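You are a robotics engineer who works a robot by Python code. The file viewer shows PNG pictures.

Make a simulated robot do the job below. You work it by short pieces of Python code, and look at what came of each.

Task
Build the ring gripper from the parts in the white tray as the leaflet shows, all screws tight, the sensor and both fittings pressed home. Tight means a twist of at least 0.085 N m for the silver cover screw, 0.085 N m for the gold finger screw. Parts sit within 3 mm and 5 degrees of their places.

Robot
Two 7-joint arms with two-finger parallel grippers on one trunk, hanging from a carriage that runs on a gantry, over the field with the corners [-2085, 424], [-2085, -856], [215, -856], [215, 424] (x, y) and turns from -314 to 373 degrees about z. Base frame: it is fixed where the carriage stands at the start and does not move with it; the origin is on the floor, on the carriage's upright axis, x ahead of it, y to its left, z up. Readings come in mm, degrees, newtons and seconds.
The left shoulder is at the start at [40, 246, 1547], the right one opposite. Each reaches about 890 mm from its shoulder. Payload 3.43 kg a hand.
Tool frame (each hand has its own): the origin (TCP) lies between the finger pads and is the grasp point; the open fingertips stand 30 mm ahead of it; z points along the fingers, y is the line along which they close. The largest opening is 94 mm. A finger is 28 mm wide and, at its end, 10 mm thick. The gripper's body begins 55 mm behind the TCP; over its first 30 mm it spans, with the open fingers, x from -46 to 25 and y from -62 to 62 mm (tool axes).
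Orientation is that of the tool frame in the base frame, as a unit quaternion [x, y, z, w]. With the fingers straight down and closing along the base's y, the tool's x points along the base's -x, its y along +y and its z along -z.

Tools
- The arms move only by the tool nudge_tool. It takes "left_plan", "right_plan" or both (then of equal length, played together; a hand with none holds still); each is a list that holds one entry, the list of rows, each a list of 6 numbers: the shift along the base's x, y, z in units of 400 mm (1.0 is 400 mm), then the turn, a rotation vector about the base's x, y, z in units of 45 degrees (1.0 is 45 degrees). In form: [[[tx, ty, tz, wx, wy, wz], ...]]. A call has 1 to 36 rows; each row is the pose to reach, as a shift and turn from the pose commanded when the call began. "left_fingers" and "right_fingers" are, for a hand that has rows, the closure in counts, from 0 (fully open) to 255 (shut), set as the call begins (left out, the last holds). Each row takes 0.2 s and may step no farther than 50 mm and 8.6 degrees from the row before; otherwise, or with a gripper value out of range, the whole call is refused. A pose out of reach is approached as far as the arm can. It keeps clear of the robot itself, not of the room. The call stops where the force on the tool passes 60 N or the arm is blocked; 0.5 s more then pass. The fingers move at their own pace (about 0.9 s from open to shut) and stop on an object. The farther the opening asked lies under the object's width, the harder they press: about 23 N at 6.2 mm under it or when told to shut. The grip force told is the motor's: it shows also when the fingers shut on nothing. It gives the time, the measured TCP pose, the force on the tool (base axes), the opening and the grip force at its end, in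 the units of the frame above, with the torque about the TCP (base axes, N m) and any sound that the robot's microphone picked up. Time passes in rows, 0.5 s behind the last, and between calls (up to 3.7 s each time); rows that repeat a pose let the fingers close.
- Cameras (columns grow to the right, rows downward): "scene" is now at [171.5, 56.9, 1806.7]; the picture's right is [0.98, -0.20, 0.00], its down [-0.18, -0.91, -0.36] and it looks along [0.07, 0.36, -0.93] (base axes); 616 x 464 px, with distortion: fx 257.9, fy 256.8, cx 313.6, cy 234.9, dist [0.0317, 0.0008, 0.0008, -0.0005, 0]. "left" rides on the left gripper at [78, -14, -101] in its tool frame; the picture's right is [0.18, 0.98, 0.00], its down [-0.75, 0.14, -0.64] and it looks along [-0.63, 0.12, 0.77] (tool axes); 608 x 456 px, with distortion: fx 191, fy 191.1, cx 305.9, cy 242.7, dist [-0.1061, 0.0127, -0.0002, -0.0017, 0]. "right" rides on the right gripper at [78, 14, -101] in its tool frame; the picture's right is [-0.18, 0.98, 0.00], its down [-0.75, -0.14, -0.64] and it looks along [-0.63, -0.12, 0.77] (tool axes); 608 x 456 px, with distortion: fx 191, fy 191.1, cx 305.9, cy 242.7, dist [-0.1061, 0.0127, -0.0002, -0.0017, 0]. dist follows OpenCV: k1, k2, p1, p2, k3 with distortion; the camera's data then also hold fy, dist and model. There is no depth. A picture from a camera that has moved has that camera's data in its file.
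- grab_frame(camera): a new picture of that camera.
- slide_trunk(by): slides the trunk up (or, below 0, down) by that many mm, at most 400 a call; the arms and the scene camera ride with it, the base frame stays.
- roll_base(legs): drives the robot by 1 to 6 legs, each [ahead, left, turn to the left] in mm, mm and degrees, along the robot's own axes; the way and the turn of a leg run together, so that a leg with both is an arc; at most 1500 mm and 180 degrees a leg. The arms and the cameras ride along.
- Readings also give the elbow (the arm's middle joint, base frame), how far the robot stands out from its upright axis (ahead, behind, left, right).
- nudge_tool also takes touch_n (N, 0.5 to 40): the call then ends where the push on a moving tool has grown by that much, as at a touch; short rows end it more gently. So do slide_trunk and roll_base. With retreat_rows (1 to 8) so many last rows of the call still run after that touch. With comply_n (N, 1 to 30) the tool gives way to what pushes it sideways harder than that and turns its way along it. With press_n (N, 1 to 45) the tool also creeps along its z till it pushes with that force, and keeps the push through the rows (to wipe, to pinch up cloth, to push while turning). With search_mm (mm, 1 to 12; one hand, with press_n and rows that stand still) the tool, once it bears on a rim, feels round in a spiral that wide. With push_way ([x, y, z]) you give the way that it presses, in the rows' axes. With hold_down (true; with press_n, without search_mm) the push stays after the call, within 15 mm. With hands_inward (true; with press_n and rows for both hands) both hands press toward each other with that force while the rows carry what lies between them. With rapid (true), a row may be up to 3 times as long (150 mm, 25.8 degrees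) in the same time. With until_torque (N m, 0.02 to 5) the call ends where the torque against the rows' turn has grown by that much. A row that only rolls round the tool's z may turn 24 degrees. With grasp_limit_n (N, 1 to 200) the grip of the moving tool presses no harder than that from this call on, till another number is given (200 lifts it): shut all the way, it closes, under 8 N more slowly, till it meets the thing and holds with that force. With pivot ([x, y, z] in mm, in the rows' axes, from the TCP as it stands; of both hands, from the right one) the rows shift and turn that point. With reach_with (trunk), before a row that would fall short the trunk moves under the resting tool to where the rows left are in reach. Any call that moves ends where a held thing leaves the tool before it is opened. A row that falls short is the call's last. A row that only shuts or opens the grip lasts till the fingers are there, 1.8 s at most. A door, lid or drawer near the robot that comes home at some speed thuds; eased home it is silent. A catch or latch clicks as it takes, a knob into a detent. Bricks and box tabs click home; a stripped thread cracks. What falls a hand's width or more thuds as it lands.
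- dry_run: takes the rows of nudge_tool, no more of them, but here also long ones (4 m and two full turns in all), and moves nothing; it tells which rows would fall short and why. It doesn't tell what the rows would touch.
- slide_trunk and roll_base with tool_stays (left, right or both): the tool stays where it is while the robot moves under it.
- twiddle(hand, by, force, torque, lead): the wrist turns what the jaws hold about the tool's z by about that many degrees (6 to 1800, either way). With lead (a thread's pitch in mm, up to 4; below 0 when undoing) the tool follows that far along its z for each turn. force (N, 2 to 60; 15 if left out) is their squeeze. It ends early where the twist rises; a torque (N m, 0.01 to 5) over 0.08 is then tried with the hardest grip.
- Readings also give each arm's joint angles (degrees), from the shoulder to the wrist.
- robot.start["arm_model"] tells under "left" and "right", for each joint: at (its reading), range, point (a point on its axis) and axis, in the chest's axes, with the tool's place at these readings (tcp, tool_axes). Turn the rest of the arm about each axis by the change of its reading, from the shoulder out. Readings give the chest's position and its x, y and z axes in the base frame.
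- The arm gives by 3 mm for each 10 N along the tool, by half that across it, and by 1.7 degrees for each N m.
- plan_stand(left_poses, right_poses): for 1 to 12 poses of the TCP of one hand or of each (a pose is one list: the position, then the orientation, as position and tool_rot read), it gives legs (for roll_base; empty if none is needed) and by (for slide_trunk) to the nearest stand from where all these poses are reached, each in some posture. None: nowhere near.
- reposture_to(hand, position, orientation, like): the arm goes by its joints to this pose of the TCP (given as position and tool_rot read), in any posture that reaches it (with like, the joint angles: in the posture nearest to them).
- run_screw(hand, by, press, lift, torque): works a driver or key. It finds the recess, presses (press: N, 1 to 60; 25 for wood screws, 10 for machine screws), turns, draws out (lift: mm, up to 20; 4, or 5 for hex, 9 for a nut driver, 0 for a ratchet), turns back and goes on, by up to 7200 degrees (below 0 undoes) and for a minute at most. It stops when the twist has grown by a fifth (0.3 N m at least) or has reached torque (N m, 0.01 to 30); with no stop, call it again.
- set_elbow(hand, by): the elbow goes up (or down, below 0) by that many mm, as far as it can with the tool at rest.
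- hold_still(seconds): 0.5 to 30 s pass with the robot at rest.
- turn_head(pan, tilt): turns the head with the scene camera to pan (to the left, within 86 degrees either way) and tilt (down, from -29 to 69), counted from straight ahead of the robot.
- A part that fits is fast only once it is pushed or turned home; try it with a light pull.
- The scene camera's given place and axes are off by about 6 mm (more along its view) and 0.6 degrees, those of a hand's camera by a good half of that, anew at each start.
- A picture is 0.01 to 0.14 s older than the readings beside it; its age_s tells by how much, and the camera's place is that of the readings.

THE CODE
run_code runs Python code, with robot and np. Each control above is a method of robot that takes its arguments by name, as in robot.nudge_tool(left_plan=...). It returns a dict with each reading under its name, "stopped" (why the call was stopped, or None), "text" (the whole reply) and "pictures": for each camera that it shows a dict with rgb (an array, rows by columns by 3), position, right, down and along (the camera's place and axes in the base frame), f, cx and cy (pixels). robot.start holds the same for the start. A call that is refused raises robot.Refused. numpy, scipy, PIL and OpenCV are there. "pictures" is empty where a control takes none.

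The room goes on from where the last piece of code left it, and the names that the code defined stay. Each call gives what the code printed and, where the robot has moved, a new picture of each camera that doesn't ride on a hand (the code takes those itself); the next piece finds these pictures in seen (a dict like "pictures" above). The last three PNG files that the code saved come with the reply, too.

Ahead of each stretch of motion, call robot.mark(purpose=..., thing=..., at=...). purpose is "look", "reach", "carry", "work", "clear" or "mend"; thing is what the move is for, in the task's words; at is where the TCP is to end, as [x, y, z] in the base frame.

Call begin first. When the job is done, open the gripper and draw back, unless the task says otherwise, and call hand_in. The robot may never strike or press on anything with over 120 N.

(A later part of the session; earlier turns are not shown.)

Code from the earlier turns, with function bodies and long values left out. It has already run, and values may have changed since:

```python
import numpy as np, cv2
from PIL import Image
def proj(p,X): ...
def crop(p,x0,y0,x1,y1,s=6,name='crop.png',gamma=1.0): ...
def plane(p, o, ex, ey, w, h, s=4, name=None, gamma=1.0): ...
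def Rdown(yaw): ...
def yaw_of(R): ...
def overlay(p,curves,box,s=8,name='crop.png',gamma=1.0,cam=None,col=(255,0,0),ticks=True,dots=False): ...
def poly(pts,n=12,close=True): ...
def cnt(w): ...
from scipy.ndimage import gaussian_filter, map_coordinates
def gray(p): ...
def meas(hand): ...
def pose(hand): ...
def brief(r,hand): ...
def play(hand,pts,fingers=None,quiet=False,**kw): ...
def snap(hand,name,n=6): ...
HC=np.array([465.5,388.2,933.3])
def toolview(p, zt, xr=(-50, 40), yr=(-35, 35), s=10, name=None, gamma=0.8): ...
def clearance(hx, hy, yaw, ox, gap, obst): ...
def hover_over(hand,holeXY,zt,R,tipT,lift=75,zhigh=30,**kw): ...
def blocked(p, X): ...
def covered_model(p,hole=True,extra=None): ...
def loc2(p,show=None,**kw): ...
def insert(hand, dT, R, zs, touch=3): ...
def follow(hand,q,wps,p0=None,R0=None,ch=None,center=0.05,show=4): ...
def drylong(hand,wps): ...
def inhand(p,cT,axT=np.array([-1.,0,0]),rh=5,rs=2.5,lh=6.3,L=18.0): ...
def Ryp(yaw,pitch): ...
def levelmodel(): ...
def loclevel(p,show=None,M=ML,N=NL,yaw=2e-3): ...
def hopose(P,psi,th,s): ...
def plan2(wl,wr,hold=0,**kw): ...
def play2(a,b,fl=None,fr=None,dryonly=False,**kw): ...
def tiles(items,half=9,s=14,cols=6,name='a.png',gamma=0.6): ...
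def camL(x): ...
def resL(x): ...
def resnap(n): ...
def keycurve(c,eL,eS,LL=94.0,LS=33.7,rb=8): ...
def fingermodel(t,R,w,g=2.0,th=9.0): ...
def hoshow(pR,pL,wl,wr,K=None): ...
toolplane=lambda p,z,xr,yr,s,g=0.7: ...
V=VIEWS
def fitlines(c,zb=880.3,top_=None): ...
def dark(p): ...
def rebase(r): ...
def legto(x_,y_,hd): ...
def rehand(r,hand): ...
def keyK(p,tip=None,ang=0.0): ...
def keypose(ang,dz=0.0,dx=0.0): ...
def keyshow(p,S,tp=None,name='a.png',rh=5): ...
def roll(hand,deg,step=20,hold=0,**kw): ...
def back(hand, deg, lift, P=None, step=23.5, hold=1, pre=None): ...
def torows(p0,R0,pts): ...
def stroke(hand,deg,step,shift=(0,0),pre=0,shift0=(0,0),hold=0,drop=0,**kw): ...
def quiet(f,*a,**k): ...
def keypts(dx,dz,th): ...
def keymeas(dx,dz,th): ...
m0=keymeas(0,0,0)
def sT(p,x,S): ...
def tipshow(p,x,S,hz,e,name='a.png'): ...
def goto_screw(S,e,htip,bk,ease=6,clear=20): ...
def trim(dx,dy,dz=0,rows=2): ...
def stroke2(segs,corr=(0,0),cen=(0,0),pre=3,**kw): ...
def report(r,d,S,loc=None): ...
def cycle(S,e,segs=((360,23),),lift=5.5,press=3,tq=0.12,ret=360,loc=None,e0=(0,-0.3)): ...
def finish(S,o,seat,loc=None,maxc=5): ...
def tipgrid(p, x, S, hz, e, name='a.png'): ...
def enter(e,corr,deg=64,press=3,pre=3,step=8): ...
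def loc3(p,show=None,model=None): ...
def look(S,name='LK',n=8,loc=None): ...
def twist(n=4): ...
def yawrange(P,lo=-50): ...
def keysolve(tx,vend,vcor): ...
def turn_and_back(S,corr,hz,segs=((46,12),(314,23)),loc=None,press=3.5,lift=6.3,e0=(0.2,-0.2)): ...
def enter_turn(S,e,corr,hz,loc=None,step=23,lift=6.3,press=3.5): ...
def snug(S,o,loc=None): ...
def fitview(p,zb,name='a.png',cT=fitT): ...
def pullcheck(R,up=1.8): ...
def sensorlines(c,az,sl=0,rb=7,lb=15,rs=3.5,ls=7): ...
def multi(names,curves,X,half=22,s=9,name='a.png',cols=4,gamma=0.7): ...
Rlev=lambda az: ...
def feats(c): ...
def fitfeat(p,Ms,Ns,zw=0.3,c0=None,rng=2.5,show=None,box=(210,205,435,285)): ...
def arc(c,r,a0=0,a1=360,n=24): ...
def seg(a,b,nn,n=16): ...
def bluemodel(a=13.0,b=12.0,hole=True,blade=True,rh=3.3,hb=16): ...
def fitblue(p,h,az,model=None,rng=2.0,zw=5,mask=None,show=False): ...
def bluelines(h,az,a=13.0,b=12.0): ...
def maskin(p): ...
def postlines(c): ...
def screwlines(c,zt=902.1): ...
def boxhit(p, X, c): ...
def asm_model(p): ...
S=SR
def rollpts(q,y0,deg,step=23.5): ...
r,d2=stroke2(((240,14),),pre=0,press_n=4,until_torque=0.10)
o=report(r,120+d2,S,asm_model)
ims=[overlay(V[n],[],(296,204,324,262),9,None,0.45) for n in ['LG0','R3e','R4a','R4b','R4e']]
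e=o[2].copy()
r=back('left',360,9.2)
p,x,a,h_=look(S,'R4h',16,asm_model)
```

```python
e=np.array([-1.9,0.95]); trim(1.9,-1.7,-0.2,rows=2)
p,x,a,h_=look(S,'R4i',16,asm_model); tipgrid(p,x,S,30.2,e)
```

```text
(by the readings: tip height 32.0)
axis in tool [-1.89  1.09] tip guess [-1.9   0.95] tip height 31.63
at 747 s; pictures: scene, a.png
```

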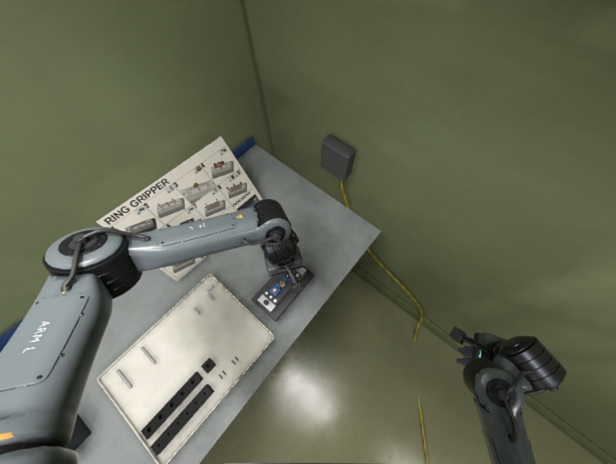

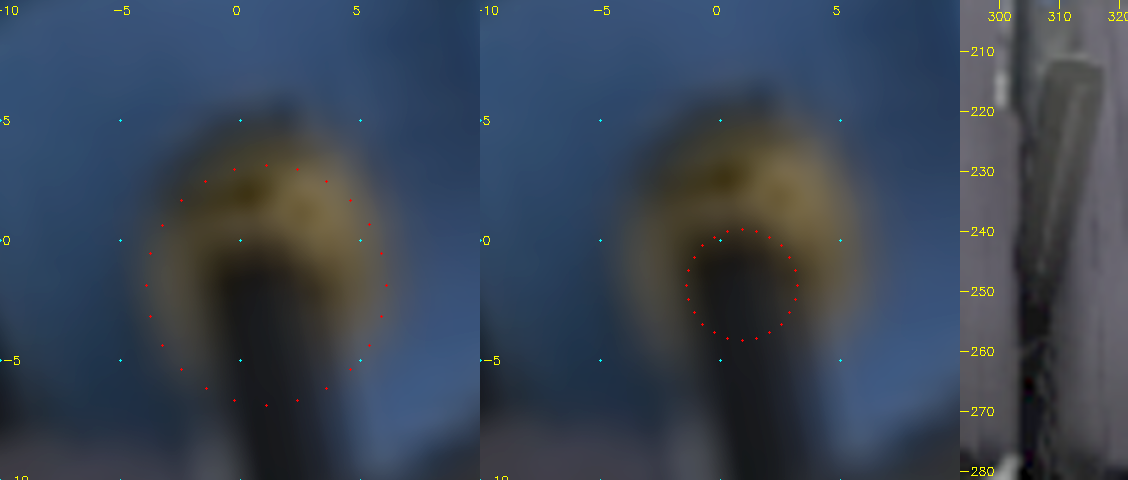

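```python
r,d=enter(e,np.array([0.05,0.1]),deg=66,press=4,pre=4,step=6); o=report(r,d,S,asm_model); V['R5a']=V['LKe']; tipgrid(o[0],o[1],S,30.0,o[2]); dsum=d
```

```text
(by the readings: tip height 29.1)
t 750.6 turned 66 stop None F [0.8, -0.6, 4.1] T [0.03, 0.04, 0.03] w 8.0 j7 109.4 | axis [-1.38  2.07] tip height 28.68 []
axis in tool [-1.38  2.07] tip guess [-1.38  2.07] tip height 28.68
at 751 s; pictures: scene, a.png
```

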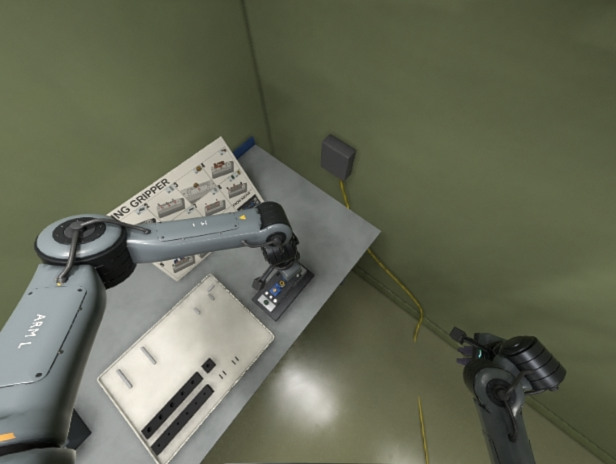

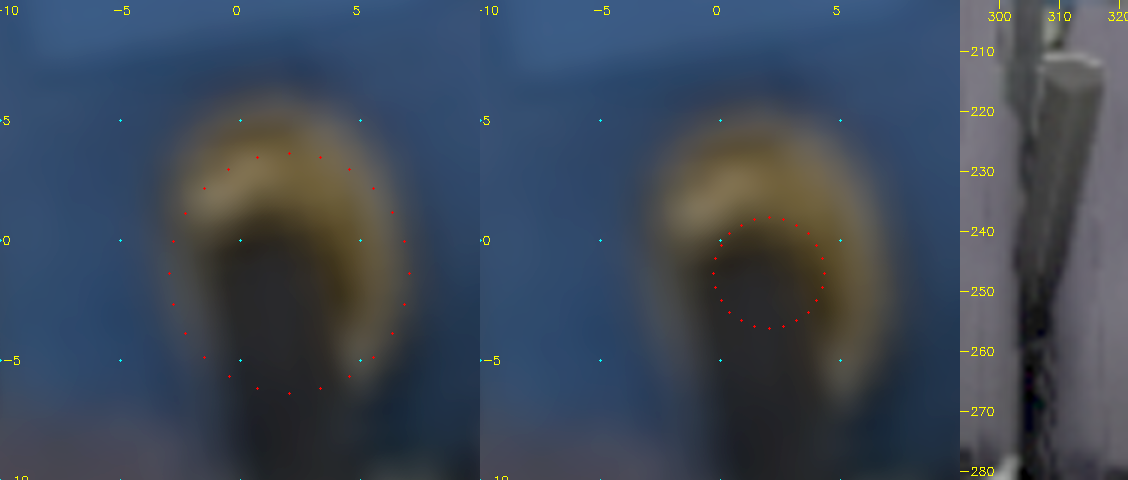

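```python
r,d=enter(np.array([-1.8,1.2]),np.array([0.5,0.7]),deg=66,press=4.5,pre=2,step=6); dsum+=d; o=report(r,dsum,S,asm_model); V['R5b']=V['LKe']; tipgrid(o[0],o[1],S,30.0,o[2])
```

```text
(by the readings: tip height 28.4)
t 753.6 turned 132 stop None F [-0.7, 0.6, 2.8] T [0.06, 0.01, 0.03] w 8.0 j7 46.6 | axis [-2.09  1.72] tip height 27.84 []
axis in tool [-2.09  1.72] tip guess [-2.09  1.72] tip height 27.84
at 754 s; pictures: scene, a.png
```

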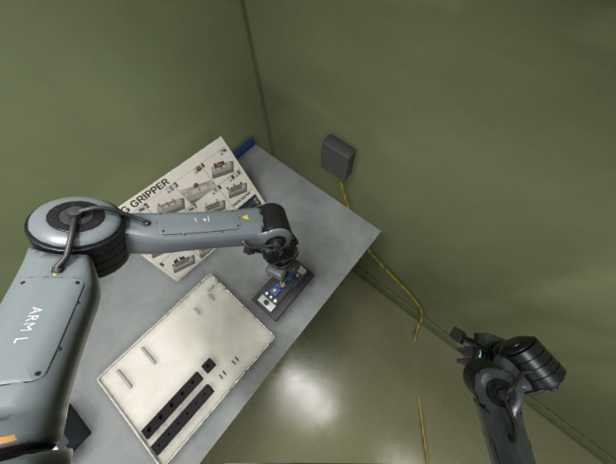

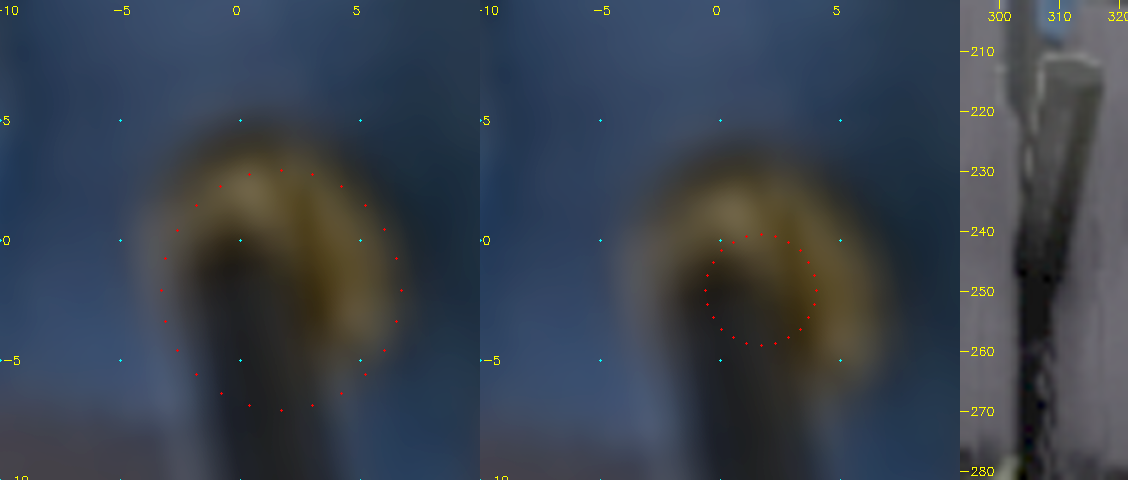

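```python
r,d=stroke2(((90,6),),corr=(0.0,1.1),cen=(-1.2,0.3),pre=2,press_n=5,until_torque=0.10); dsum+=d; o=report(r,dsum,S,asm_model); V['R5c']=V['LKe']; tipgrid(o[0],o[1],S,29.8,o[2])
```

```text
(by the readings: tip height 27.3)
t 757.8 turned 222 stop None F [-0.6, -0.3, 2.7] T [0.01, -0.02, 0.01] w 8.0 j7 -36.6 | axis [0.64 0.85] tip height 26.84 []
axis in tool [0.64 0.85] tip guess [0.64 0.85] tip height 26.84
at 758 s; pictures: scene, a.png
```

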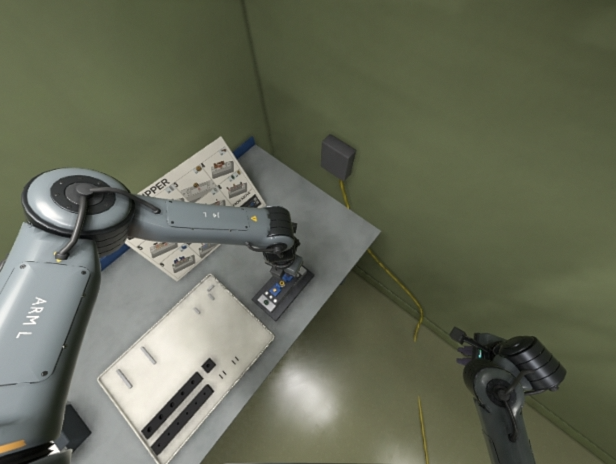

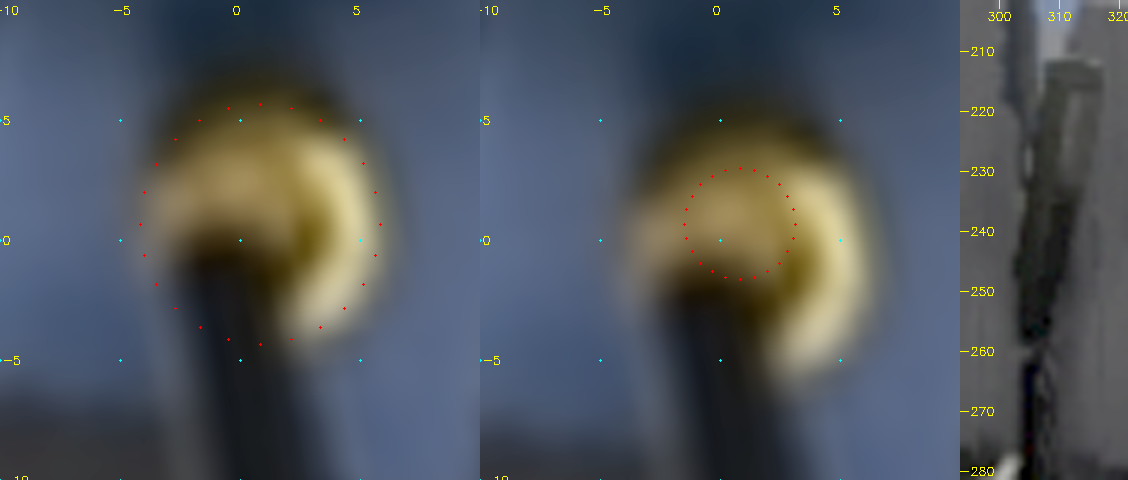

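```python
names=['LG0','R3h','R4b','R4e','R4i','R5b','R5c']
ims=[overlay(V[n],[],(298,204,320,268),8,None,0.4) for n in names]
Image.fromarray(np.hstack(ims)).save('a.png')
for n in names:
    g=gaussian_filter(gray(V[n]),0.6); 
    print(n,'end',np.round(g[207:216,311:315].mean(1)).astype(int),'bend',np.round(g[253:266,304:307].mean(1)).astype(int))
print(m0)
```

```text
LG0 end [42 38 37 42 45 31 25 24 23] bend [2 2 2 2 3 5 4 3 2 2 2 3 3]
R3h end [33 31 32 35 33 23 19 19 19] bend [2 2 2 2 3 4 6 4 2 2 2 2 2]
R4b end [49 48 49 51 50 32 24 24 23] bend [1 2 1 1 2 3 5 4 3 2 2 2 3]
R4e end [31 29 29 33 34 22 16 16 17] bend [2 2 2 2 2 3 4 5 4 2 2 2 2]
R4i end [32 31 30 35 38 25 20 19 20] bend [2 2 2 2 2 3 4 4 3 2 2 2 2]
R5b end [39 36 35 41 46 32 26 25 23] bend [2 2 2 2 2 2 4 4 3 3 2 3 3]
R5c end [44 39 35 35 35 22 16 16 15] bend [ 2  2  2  1  1  3  7 11  9  5  3  3  3]
[  0.   209.45 257.93]
at 758 s; pictures: a.png
```

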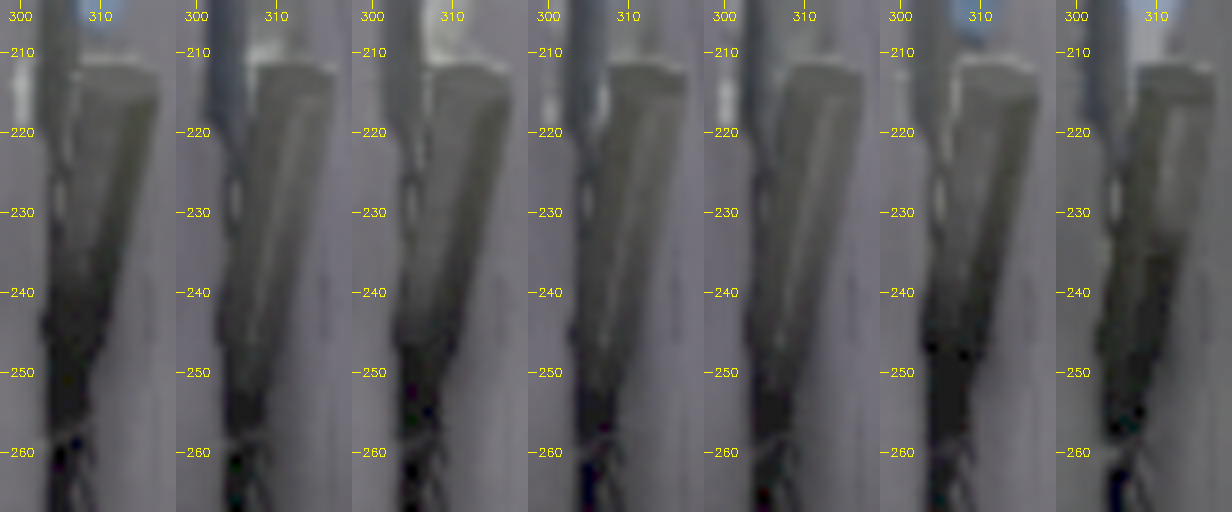

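```python
for n,v in (('LG0',(1.3,211.6,257.6)),('R3h',(-0.5,211.6,258.3)),('R4i',(-1.7,211.6,258.7)),('R5c',(-3.3,211.5,259.3))):
    print(n,end=' '); keysolve(*v)
ims=[]
for n in ['R4h','R5a','R5b','R5c']:
    qq=V[n]; xx=loc3(qq,model=asm_model); HZ=29.4
    im=plane(qq,xx[:3]+[S[0]-18,S[1]+18,HZ],[1,0,0],[0,-1,0],36,36,9,None,0.7).copy(); c0=162
    cam=qq['position']-xx[:3]-[S[0],S[1],0]
    for cz,rr,col in ((HZ,5,(255,0,0)),(HZ-6,5,(0,255,0))):
        f=(cam[2]-HZ)/(cam[2]-cz)
        for k in range(24):
            w_=cam[:2]+(rr*np.array([np.cos(k*np.pi/12),np.sin(k*np.pi/12)])-cam[:2])*f; cv2.circle(im,(int(c0+9*w_[0]),int(c0-9*w_[1])),1,col,-1)
    f=(cam[2]-HZ)/(cam[2]-23.4)
    for w0 in poly([(13,13),(13,-13),(-13,-13),(-13,13)],10):
        w_=cam[:2]+(w0-cam[:2])*f; cv2.circle(im,(int(c0+9*w_[0]),int(c0-9*w_[1])),1,(255,255,0),-1)
    ims.append(im)
Image.fromarray(np.hstack(ims)).save('b.png')
p=snap('left','R5d',24); overlay(p,[],(230,120,390,260),7,'a.png',0.65);
```

```text
LG0 [-0.9   0.65  1.34] tip z 75.6
R3h [-0.88  0.02  0.23] tip z 75.0
R4i [-0.91 -0.29 -0.48] tip z 74.7
R5c [-0.81 -0.89 -1.52] tip z 74.1
at 758 s; pictures: b.png, a.png
```

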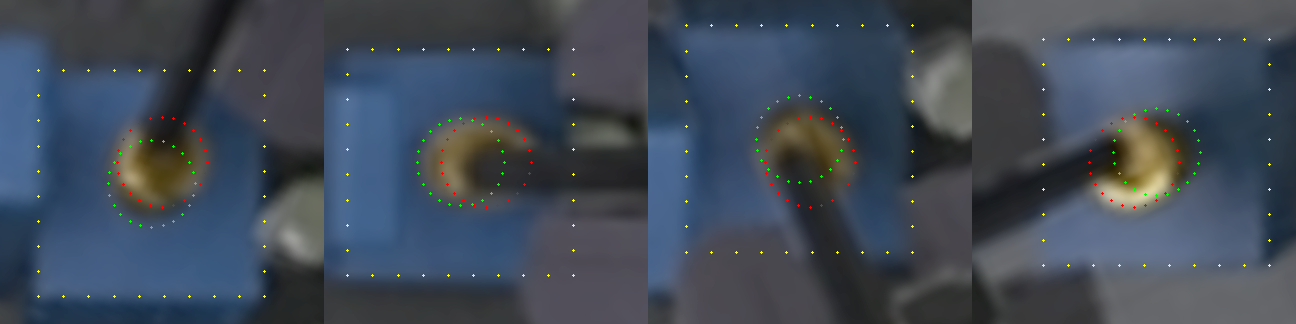

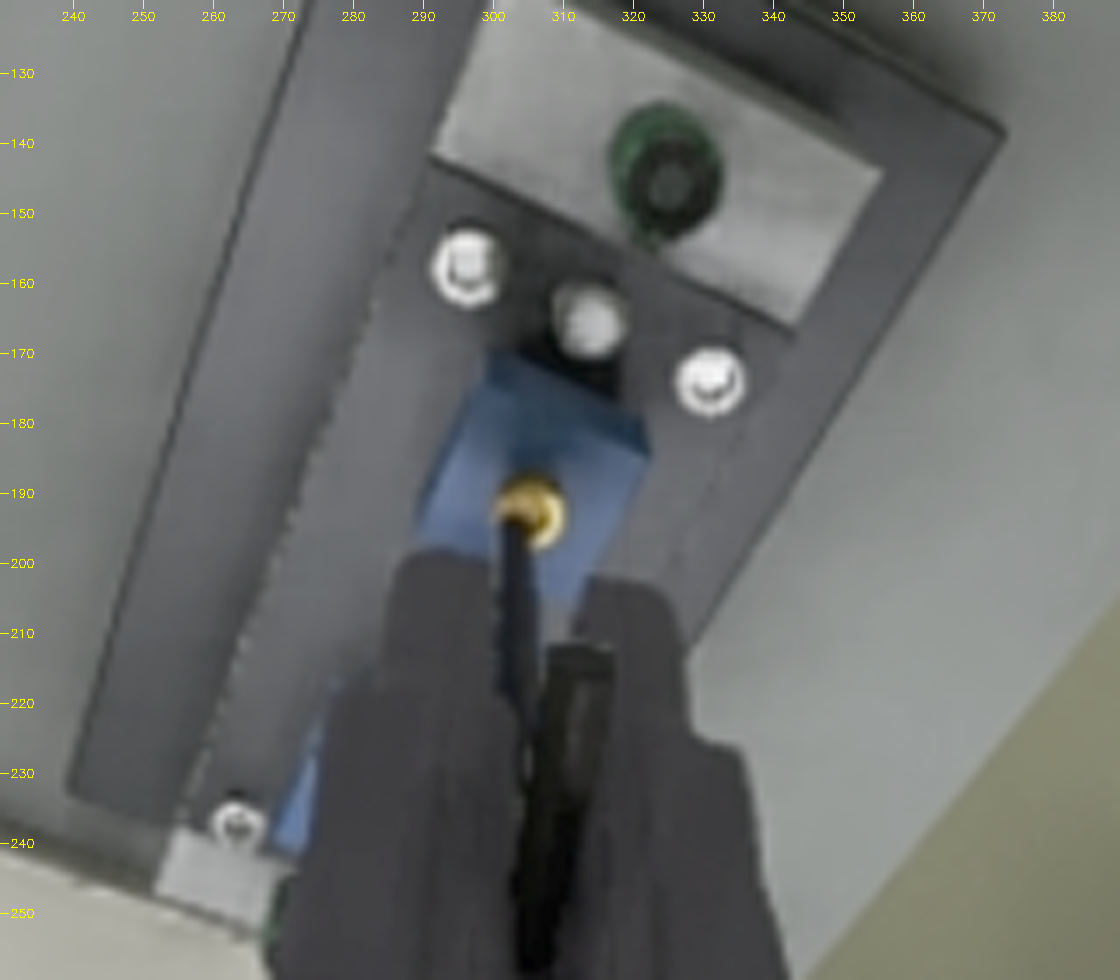

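```python
ktz=72.1
robot.mark(purpose='mend',thing='gold screw',at=(HC+[S[0],S[1],31+ktz]).tolist())
t,R=pose('left'); y0=yaw_of(R); Rv=Rdown(y0); e=np.array([-3.3,-0.5])
axw=t+Rv.apply([0.7,0.9,0]); Rn=Rdown(y0+160); q=axw-Rn.apply([*e,0])+[0,0,3.6]
r=play('left',[(t+[0,0,3.6],Rv),(q,Rv)]+rollpts(q,y0,160)+[(q,Rn)]*2,quiet=True)
p,x,a,h_=look(S,'R6h',24,asm_model); look.x=x; tipgrid(p,x,S,29.2,e); brief(r,'left')
```

```text
(by the readings: tip height 31.0)
axis in tool [-1.99 -0.25] tip guess [-3.3 -0.5] tip height 31.13
left t 760.2 p [494.3, 389.3, 1036.6] inn [0.3, -1.0, -0.6] yaw 173.8 z [0.001, 0.0, -1.0] F [0.2, 0.9, -0.9] T [0.01, 0.01, -0.01] w 8.0 f 22.9 q [69, 21, -100, 89, -72, -19, 112]
   >> None ["left joints allow a turn about the tool's z of: [300.0, -60.0]"]
at 760 s; pictures: scene, a.png
```

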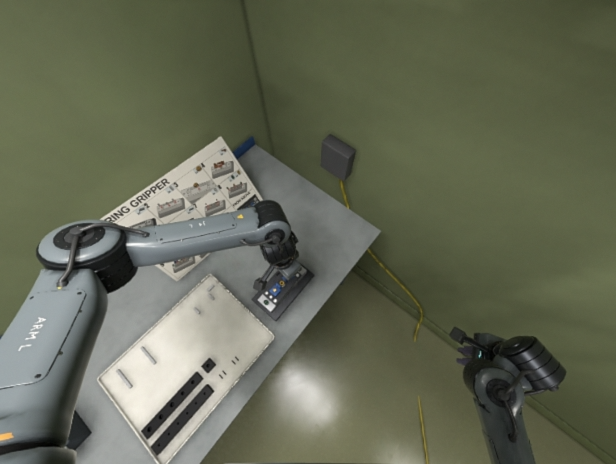

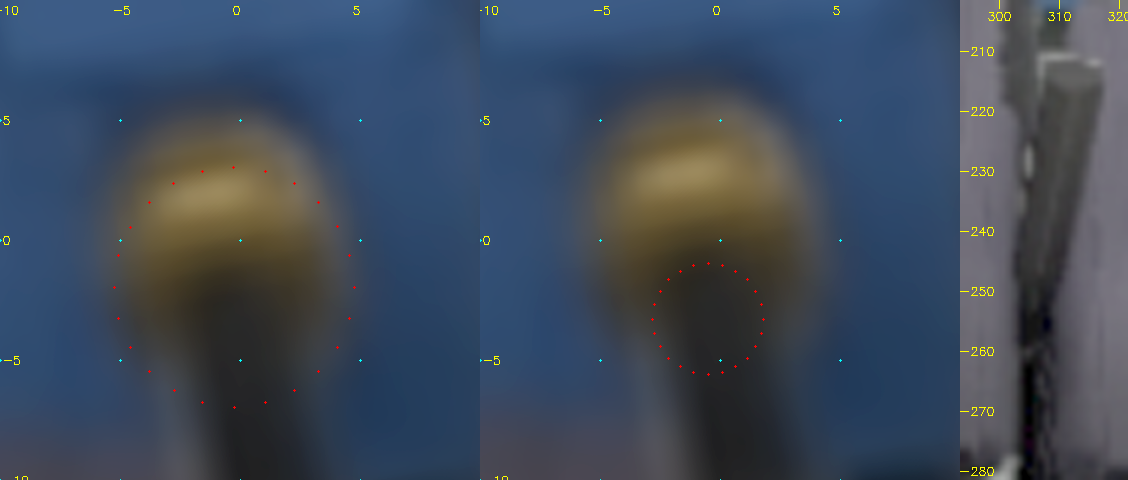

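```python
e=np.array([-3.2,0.0]); trim(1.0,-0.6,0.8,rows=3)
p,x,a,h_=look(S,'R6i',24,asm_model); look.x=x; tipgrid(p,x,S,29.2,e)
```

```text
(by the readings: tip height 30.1)
axis in tool [-3.76  0.05] tip guess [-3.2  0. ] tip height 30.08
at 761 s; pictures: scene, a.png
```

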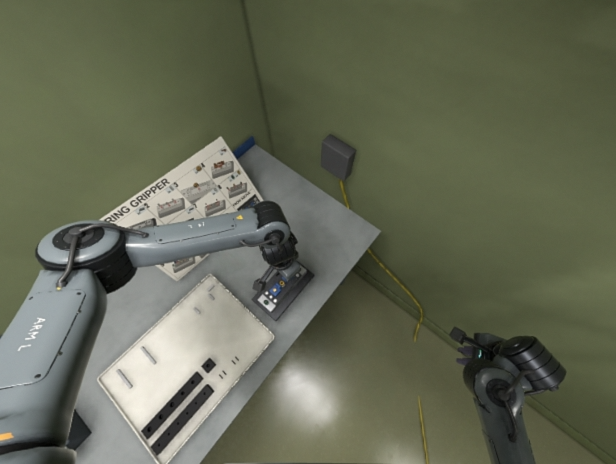

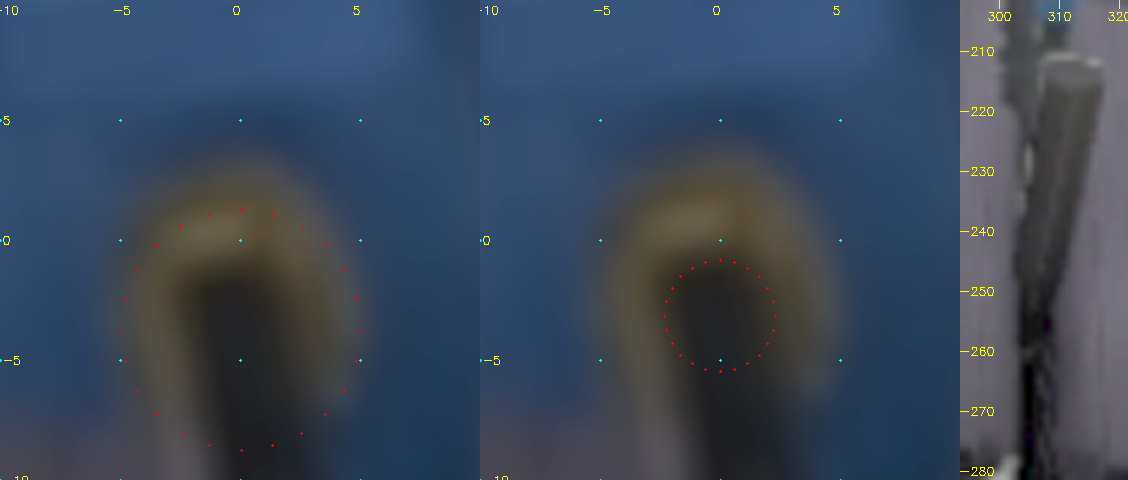

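```python
robot.mark(purpose='work',thing='gold screw',at=(HC+[S[0],S[1],26+ktz]).tolist())
e=np.array([-3.3,-0.05])
r,d=enter(e,np.array([-0.3,-0.1]),deg=60,press=3.2,pre=4,step=5); dsum=d; o=report(r,dsum,S,asm_model); V['R6a']=V['LKe']; tipgrid(o[0],o[1],S,29.2,o[2])
```

```text
(by the readings: tip height 28.5)
t 764.5 turned 60 stop None F [-0.2, 0.4, 2.6] T [-0.03, 0.01, 0.0] w 8.0 j7 54.3 | axis [-2.53  0.35] tip height 28.58 []
axis in tool [-2.53  0.35] tip guess [-2.53  0.35] tip height 28.58
at 764 s; pictures: scene, a.png
```

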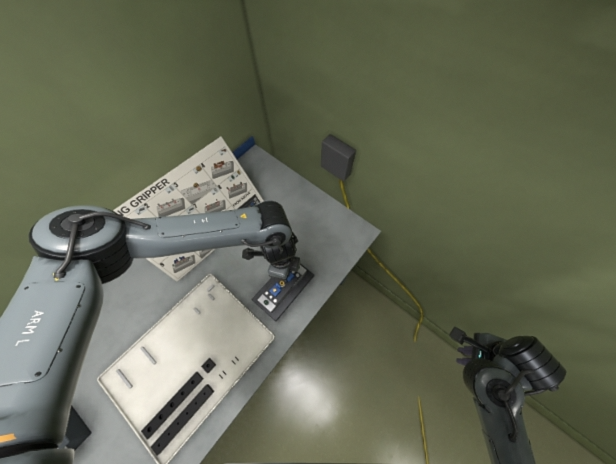

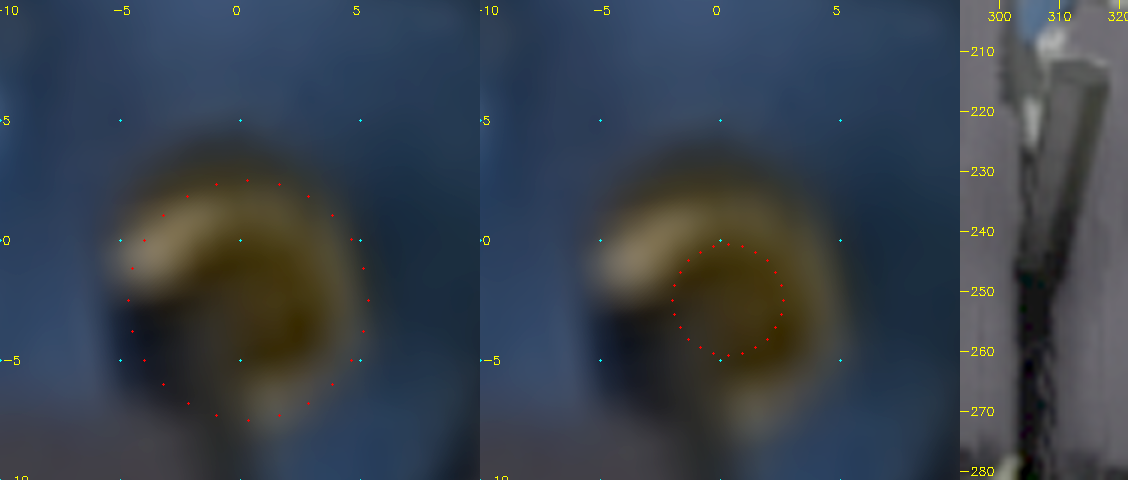

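```python
ktz=71.3
robot.mark(purpose='mend',thing='hex key',at=(HC+[S[0],S[1],31+ktz]).tolist())
t,R=pose('left'); Rv=Rdown(yaw_of(R)); d=Rv.apply([-2.8,-3.0,0])
r=play('left',[(t+d*f,Rv) for f in (0.25,0.5,0.75,1.0,1.0)]); 
p,x,a,h_=look(S,'R6b',24,asm_model); look.x=x; tipgrid(p,x,S,29.4,np.array([-1.0,-0.4]))
```

```text
left t 765.7 p [493.9, 387.6, 1033.0] inn [-0.0, 0.5, -0.4] yaw 113.9 z [0.0, 0.002, -1.0] F [-0.1, 0.8, 4.3] T [0.02, 0.02, 0.0] w 8.0 f 23.2 q [75, 20, -108, 90, -67, -15, 55]
   >> None ["left joints allow a turn about the tool's z of: [240.0, -120.0]"]
   (by the readings: tip height 29.5)
axis in tool [-0.49  2.77] tip guess [-1.  -0.4] tip height 29.67
at 766 s; pictures: scene, a.png
```

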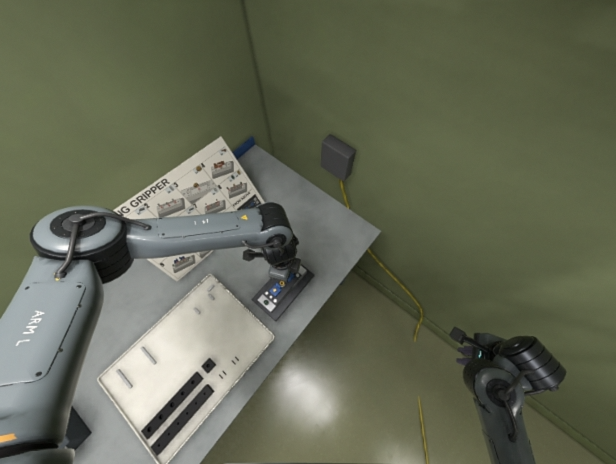

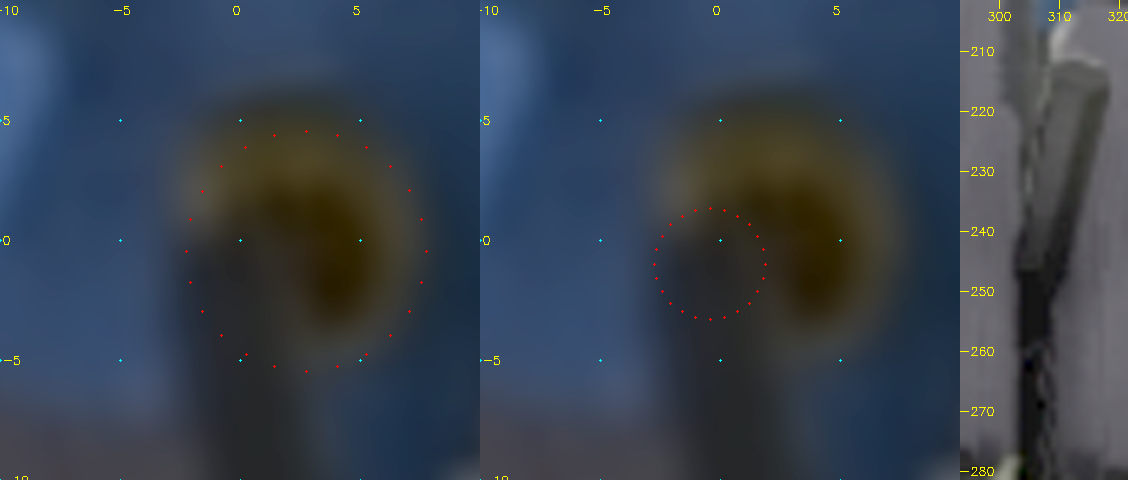

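```python
t,R=pose('left'); Rv=Rdown(yaw_of(R)); d=Rv.apply([0.7,3.0,0])
r=play('left',[(t+[0,0,2.6],Rv),(t+[0,0,2.6]+d*0.6,Rv)]+[(t+[0,0,2.5]+d,Rv)]*3); 
e=np.array([-1.3,-0.6])
p,x,a,h_=look(S,'R6c',24,asm_model); look.x=x; tipgrid(p,x,S,29.4,e)
```

```text
left t 766.8 p [496.1, 389.5, 1035.5] inn [-1.3, 0.2, 0.1] yaw 113.9 z [-0.0, 0.001, -1.0] F [-0.1, -0.5, -0.3] T [0.0, 0.0, -0.02] w 8.0 f 23.0 q [75, 20, -108, 90, -67, -14, 55]
   >> None ["left joints allow a turn about the tool's z of: [240.0, -120.0]"]
   (by the readings: tip height 31.0)
axis in tool [-1.1   1.21] tip guess [-1.3 -0.6] tip height 30.71
at 767 s; pictures: scene, a.png
```

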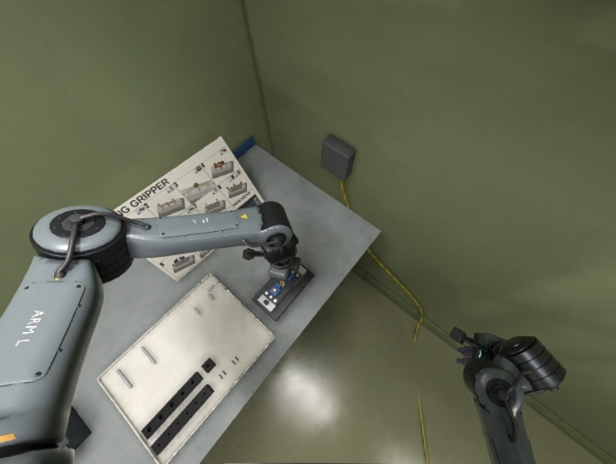

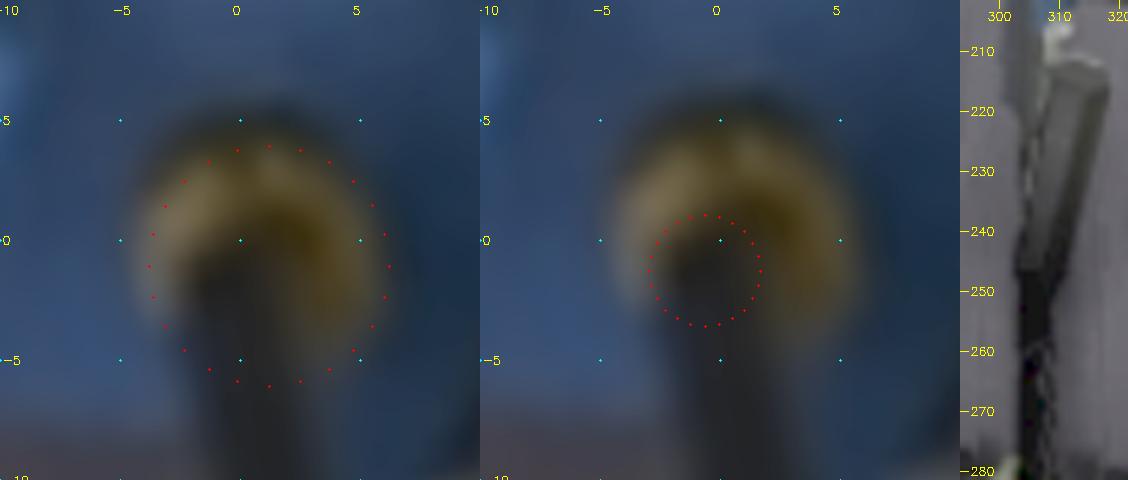

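```python
trim(0.2,0.9,0.2,rows=3)
p,x,a,h_=look(S,'R6d',24,asm_model); look.x=x; tipgrid(p,x,S,29.4,e); print(pose('left')[0]-meas('left')[0])
```

```text
(by the readings: tip height 31.0)
axis in tool [-1.29  0.22] tip guess [-1.3 -0.6] tip height 30.73
[ 1.14  0.64 -0.18]
at 768 s; pictures: scene, a.png
```

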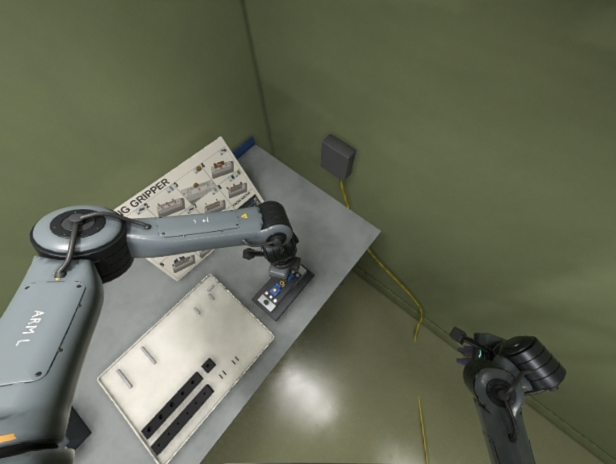

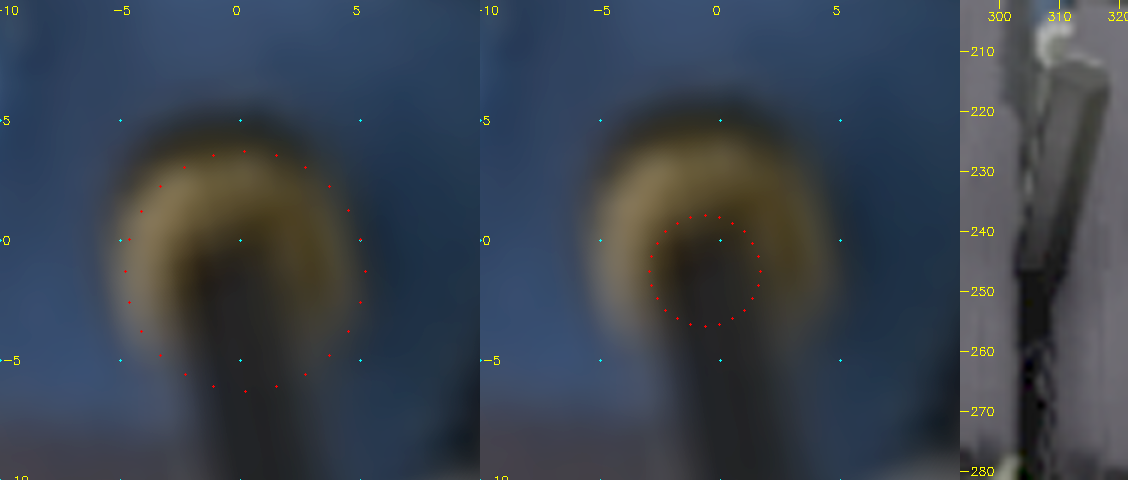

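```python
robot.mark(purpose='work',thing='gold screw',at=(HC+[S[0],S[1],26+ktz]).tolist())
e=np.array([-1.25,-0.5])
r,d=enter(e,np.array([-0.05,0.05]),deg=30,press=3.2,pre=4,step=5); dsum=d; o=report(r,dsum,S,asm_model); V['R7a']=V['LKe']; tipgrid(o[0],o[1],S,29.4,e)
```

```text
(by the readings: tip height 30.3)
t 770.0 turned 30 stop None F [0.8, 0.8, 2.8] T [-0.03, -0.03, -0.04] w 8.0 j7 26.4 | axis [-1.34 -0.84] tip height 29.48 []
axis in tool [-1.34 -0.84] tip guess [-1.25 -0.5 ] tip height 29.48
at 770 s; pictures: scene, a.png
```

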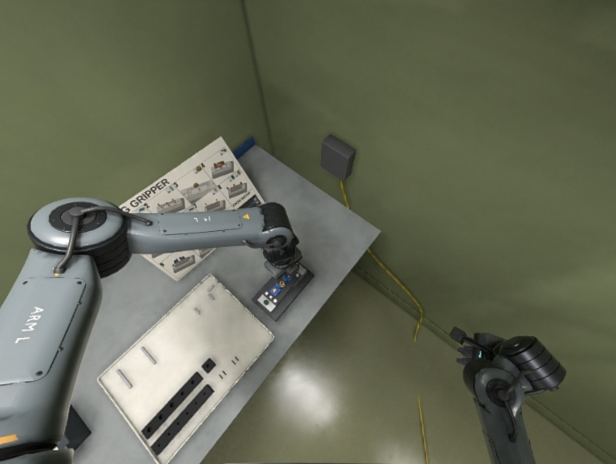

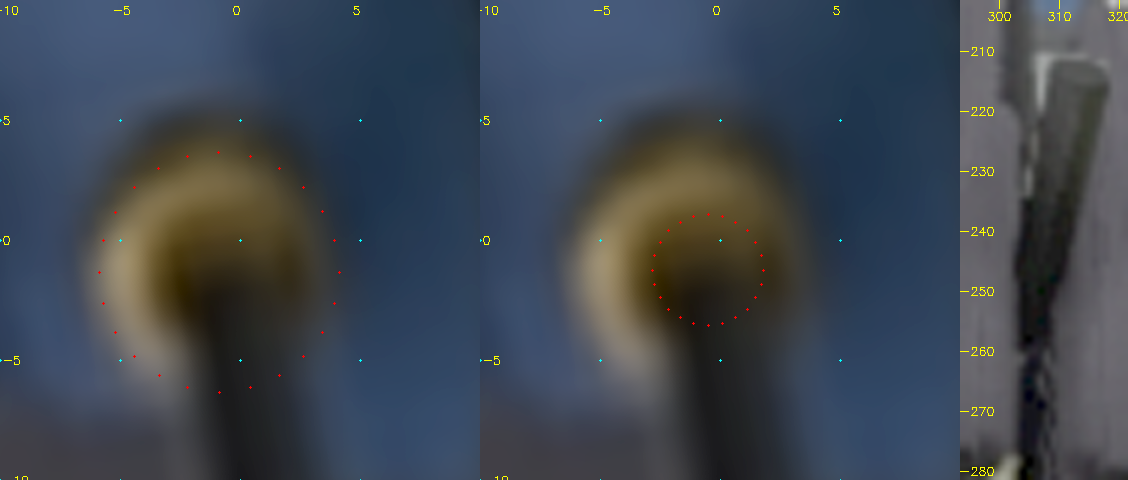

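```python
robot.mark(purpose='mend',thing='hex key',at=(HC+[S[0]+8,S[1],31+ktz]).tolist())
t,R=pose('left'); Rv=Rdown(yaw_of(R)); d=Rv.apply([0,7,0])
r=play('left',[(t+[0,0,2.4],Rv),(t+[0,0,2.4]+d*0.6,Rv)]+[(t+[0,0,2.4]+d,Rv)]*2); 
p,x,a,h_=look(S,'R7b',30,asm_model); look.x=x; print(a,h_)
ims=[]
for qq,kz,c_ in ((V['LG0'],73.0,(0.9,0.35)),(p,71.3,(-1.3,-0.5))):
    im=toolview(qq,qq['t'][2]-kz,(-12,8),(-14,8),26,None,0.55)
    cc=(int((c_[1]+14)*26),int((8-c_[0])*26))
    for k in range(24): cv2.circle(im,(int(cc[0]+2.6*26*np.cos(k*np.pi/12)),int(cc[1]+2.6*26*np.sin(k*np.pi/12))),1,(255,0,0),-1)
    ims.append(im)
Image.fromarray(np.hstack(ims)).save('a.png')
```

```text
left t 770.9 p [504.0, 389.0, 1036.0] inn [-0.7, -0.5, -0.9] yaw 84.0 z [0.002, -0.0, -1.0] F [0.4, 0.1, -0.2] T [0.0, -0.01, -0.02] w 8.0 f 22.8 q [78, 18, -112, 89, -64, -12, 26]
   >> None ["left joints allow a turn about the tool's z of: [210.0, -150.0]"]
   (by the readings: tip height 30.9)
[-0.73 -6.83] 30.20973608829854
at 771 s; pictures: scene, a.png
```

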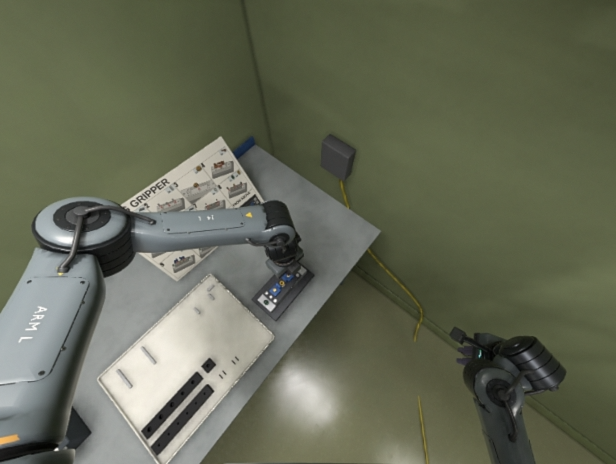

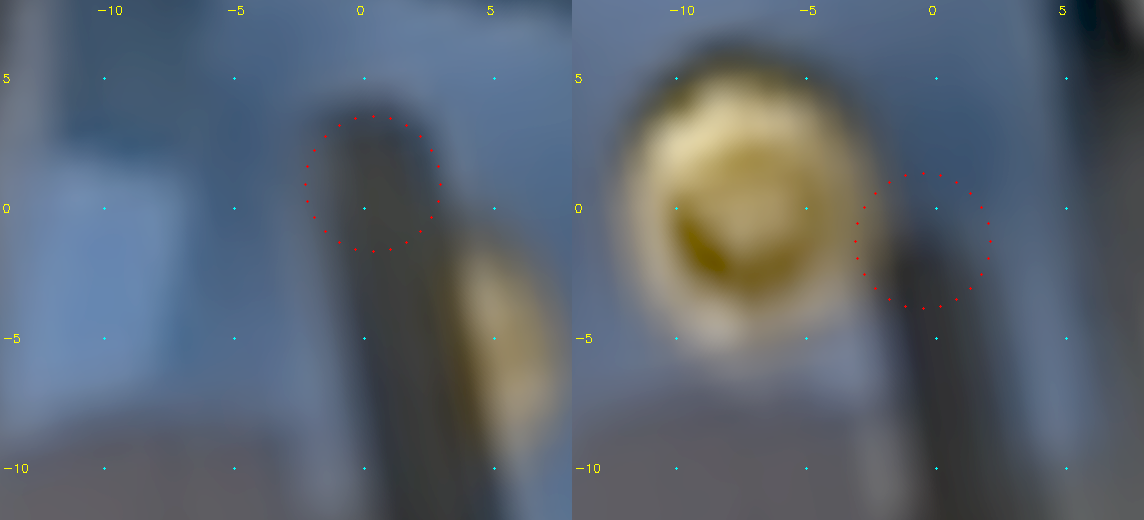

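```python
def hexphase(q,c,name=None):
    g=gray(q).astype(float); th=np.radians(np.arange(0,360,5)); out=[]
    for rr in (2.2,2.5,2.8,3.1,3.4):
        X=np.c_[c[0]+rr*np.cos(th),c[1]+rr*np.sin(th),np.full(len(th),c[2])]; uv=proj(q,X)
        v=np.log(map_coordinates(g,[uv[:,1],uv[:,0]],order=3)+3); h=[np.mean(v*np.exp(-1j*k*th)) for k in (4,5,6,7,8)]
        out.append('r%.1f |h| %s ph6 %.0f'%(rr,np.round(np.abs(h)*100,1),(-np.degrees(np.angle(-h[2]))/6)%60))
    print('\n'.join(out))
q=V['R7b']; xx=x
c=q['t']+q['R'].apply([-0.45,-7.3,0]); c[2]=q['t'][2]-71.3
hexphase(q,c)
im=plane(q,c+[-8,8,0],[1,0,0],[0,-1,0],16,16,36,None,0.9).copy(); cv2.circle(im,(288,288),2,(255,0,0),-1)
raw=crop(q,*[int(v) for v in (proj(q,c)[0]-8,proj(q,c)[1]-8,proj(q,c)[0]+8,proj(q,c)[1]+8)],1,None,0.9); raw=cv2.resize(raw,(576,576),interpolation=cv2.INTER_NEAREST)
Image.fromarray(np.hstack([im[:576,:576],raw])).save('a.png')
print('left screw from above'); q=V['GB5']; hexphase(q,q['x'][:3]+[-31.6,0.35,34.5])
```

```text
r2.2 |h| [0.9 1.7 0.8 0.6 0.4] ph6 59
r2.5 |h| [1.3 1.7 0.4 0.9 0.4] ph6 54
r2.8 |h| [1.3 1.8 0.7 1.  0.5] ph6 40
r3.1 |h| [1.1 1.9 1.5 0.8 0.6] ph6 38
r3.4 |h| [1.2 1.9 2.1 0.6 0.8] ph6 38
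left screw from above
r2.2 |h| [0.6 0.9 1.1 0.4 0.7] ph6 49
r2.5 |h| [0.5 1.6 3.9 0.3 1.2] ph6 48
r2.8 |h| [1.  1.5 6.5 0.9 0.4] ph6 47
r3.1 |h| [1.6 0.7 3.5 1.4 1.2] ph6 47
r3.4 |h| [0.9 1.  1.3 0.9 0.9] ph6 54
at 771 s; pictures: a.png
```

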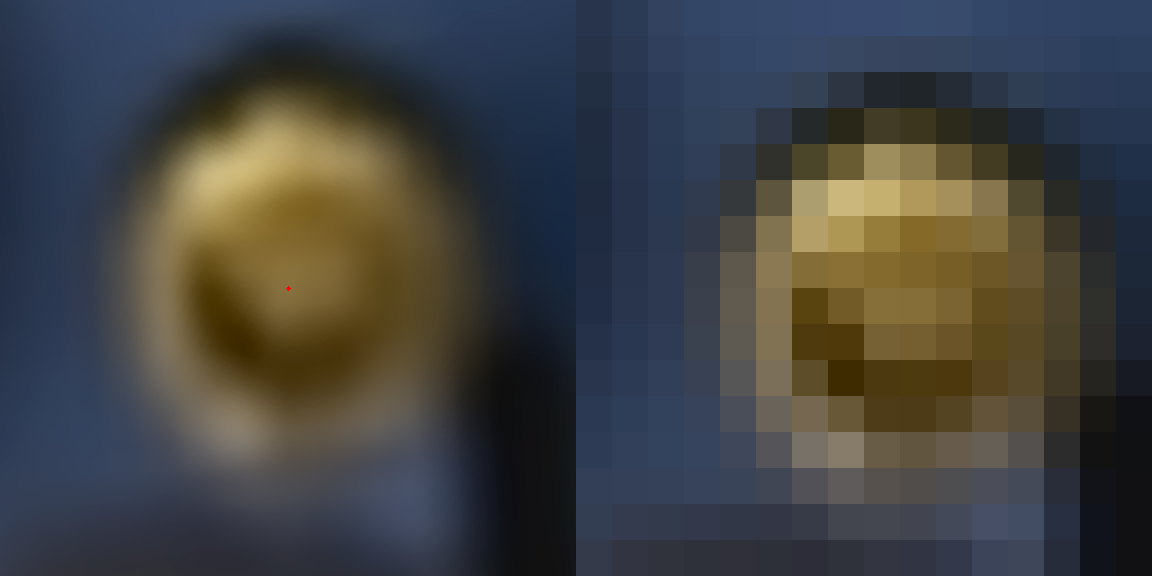

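```python
e=np.array([-3.2,0.1])
t,R=pose('left'); Rv=Rdown(yaw_of(R)); axw=t+Rv.apply([-0.7,-7.2,0]); Rn=Rdown(72.5); q=axw-Rn.apply([*e,0])+[0,0,0.3]
r=play('left',[(t+(q-t)*0.5,Rdown(78.3)),(q,Rn)]+[(q,Rn)]*3)
p,x,a,h_=look(S,'R7c',24,asm_model); look.x=x; tipgrid(p,x,S,29.4,e); print(pose('left')[0]-meas('left')[0])
```

```text
left t 771.9 p [497.4, 392.1, 1036.1] inn [-1.5, -0.1, -0.4] yaw 72.5 z [-0.001, -0.001, -1.0] F [-0.5, 0.0, 0.0] T [-0.01, 0.03, -0.02] w 8.0 f 22.8 q [79, 18, -114, 90, -63, -10, 15]
   >> None ["left joints allow a turn about the tool's z of: [200.0, -170.0]"]
   (by the readings: tip height 31.3)
axis in tool [-2.54  1.15] tip guess [-3.2  0.1] tip height 30.54
[1.3  0.08 0.25]
at 772 s; pictures: scene, a.png
```

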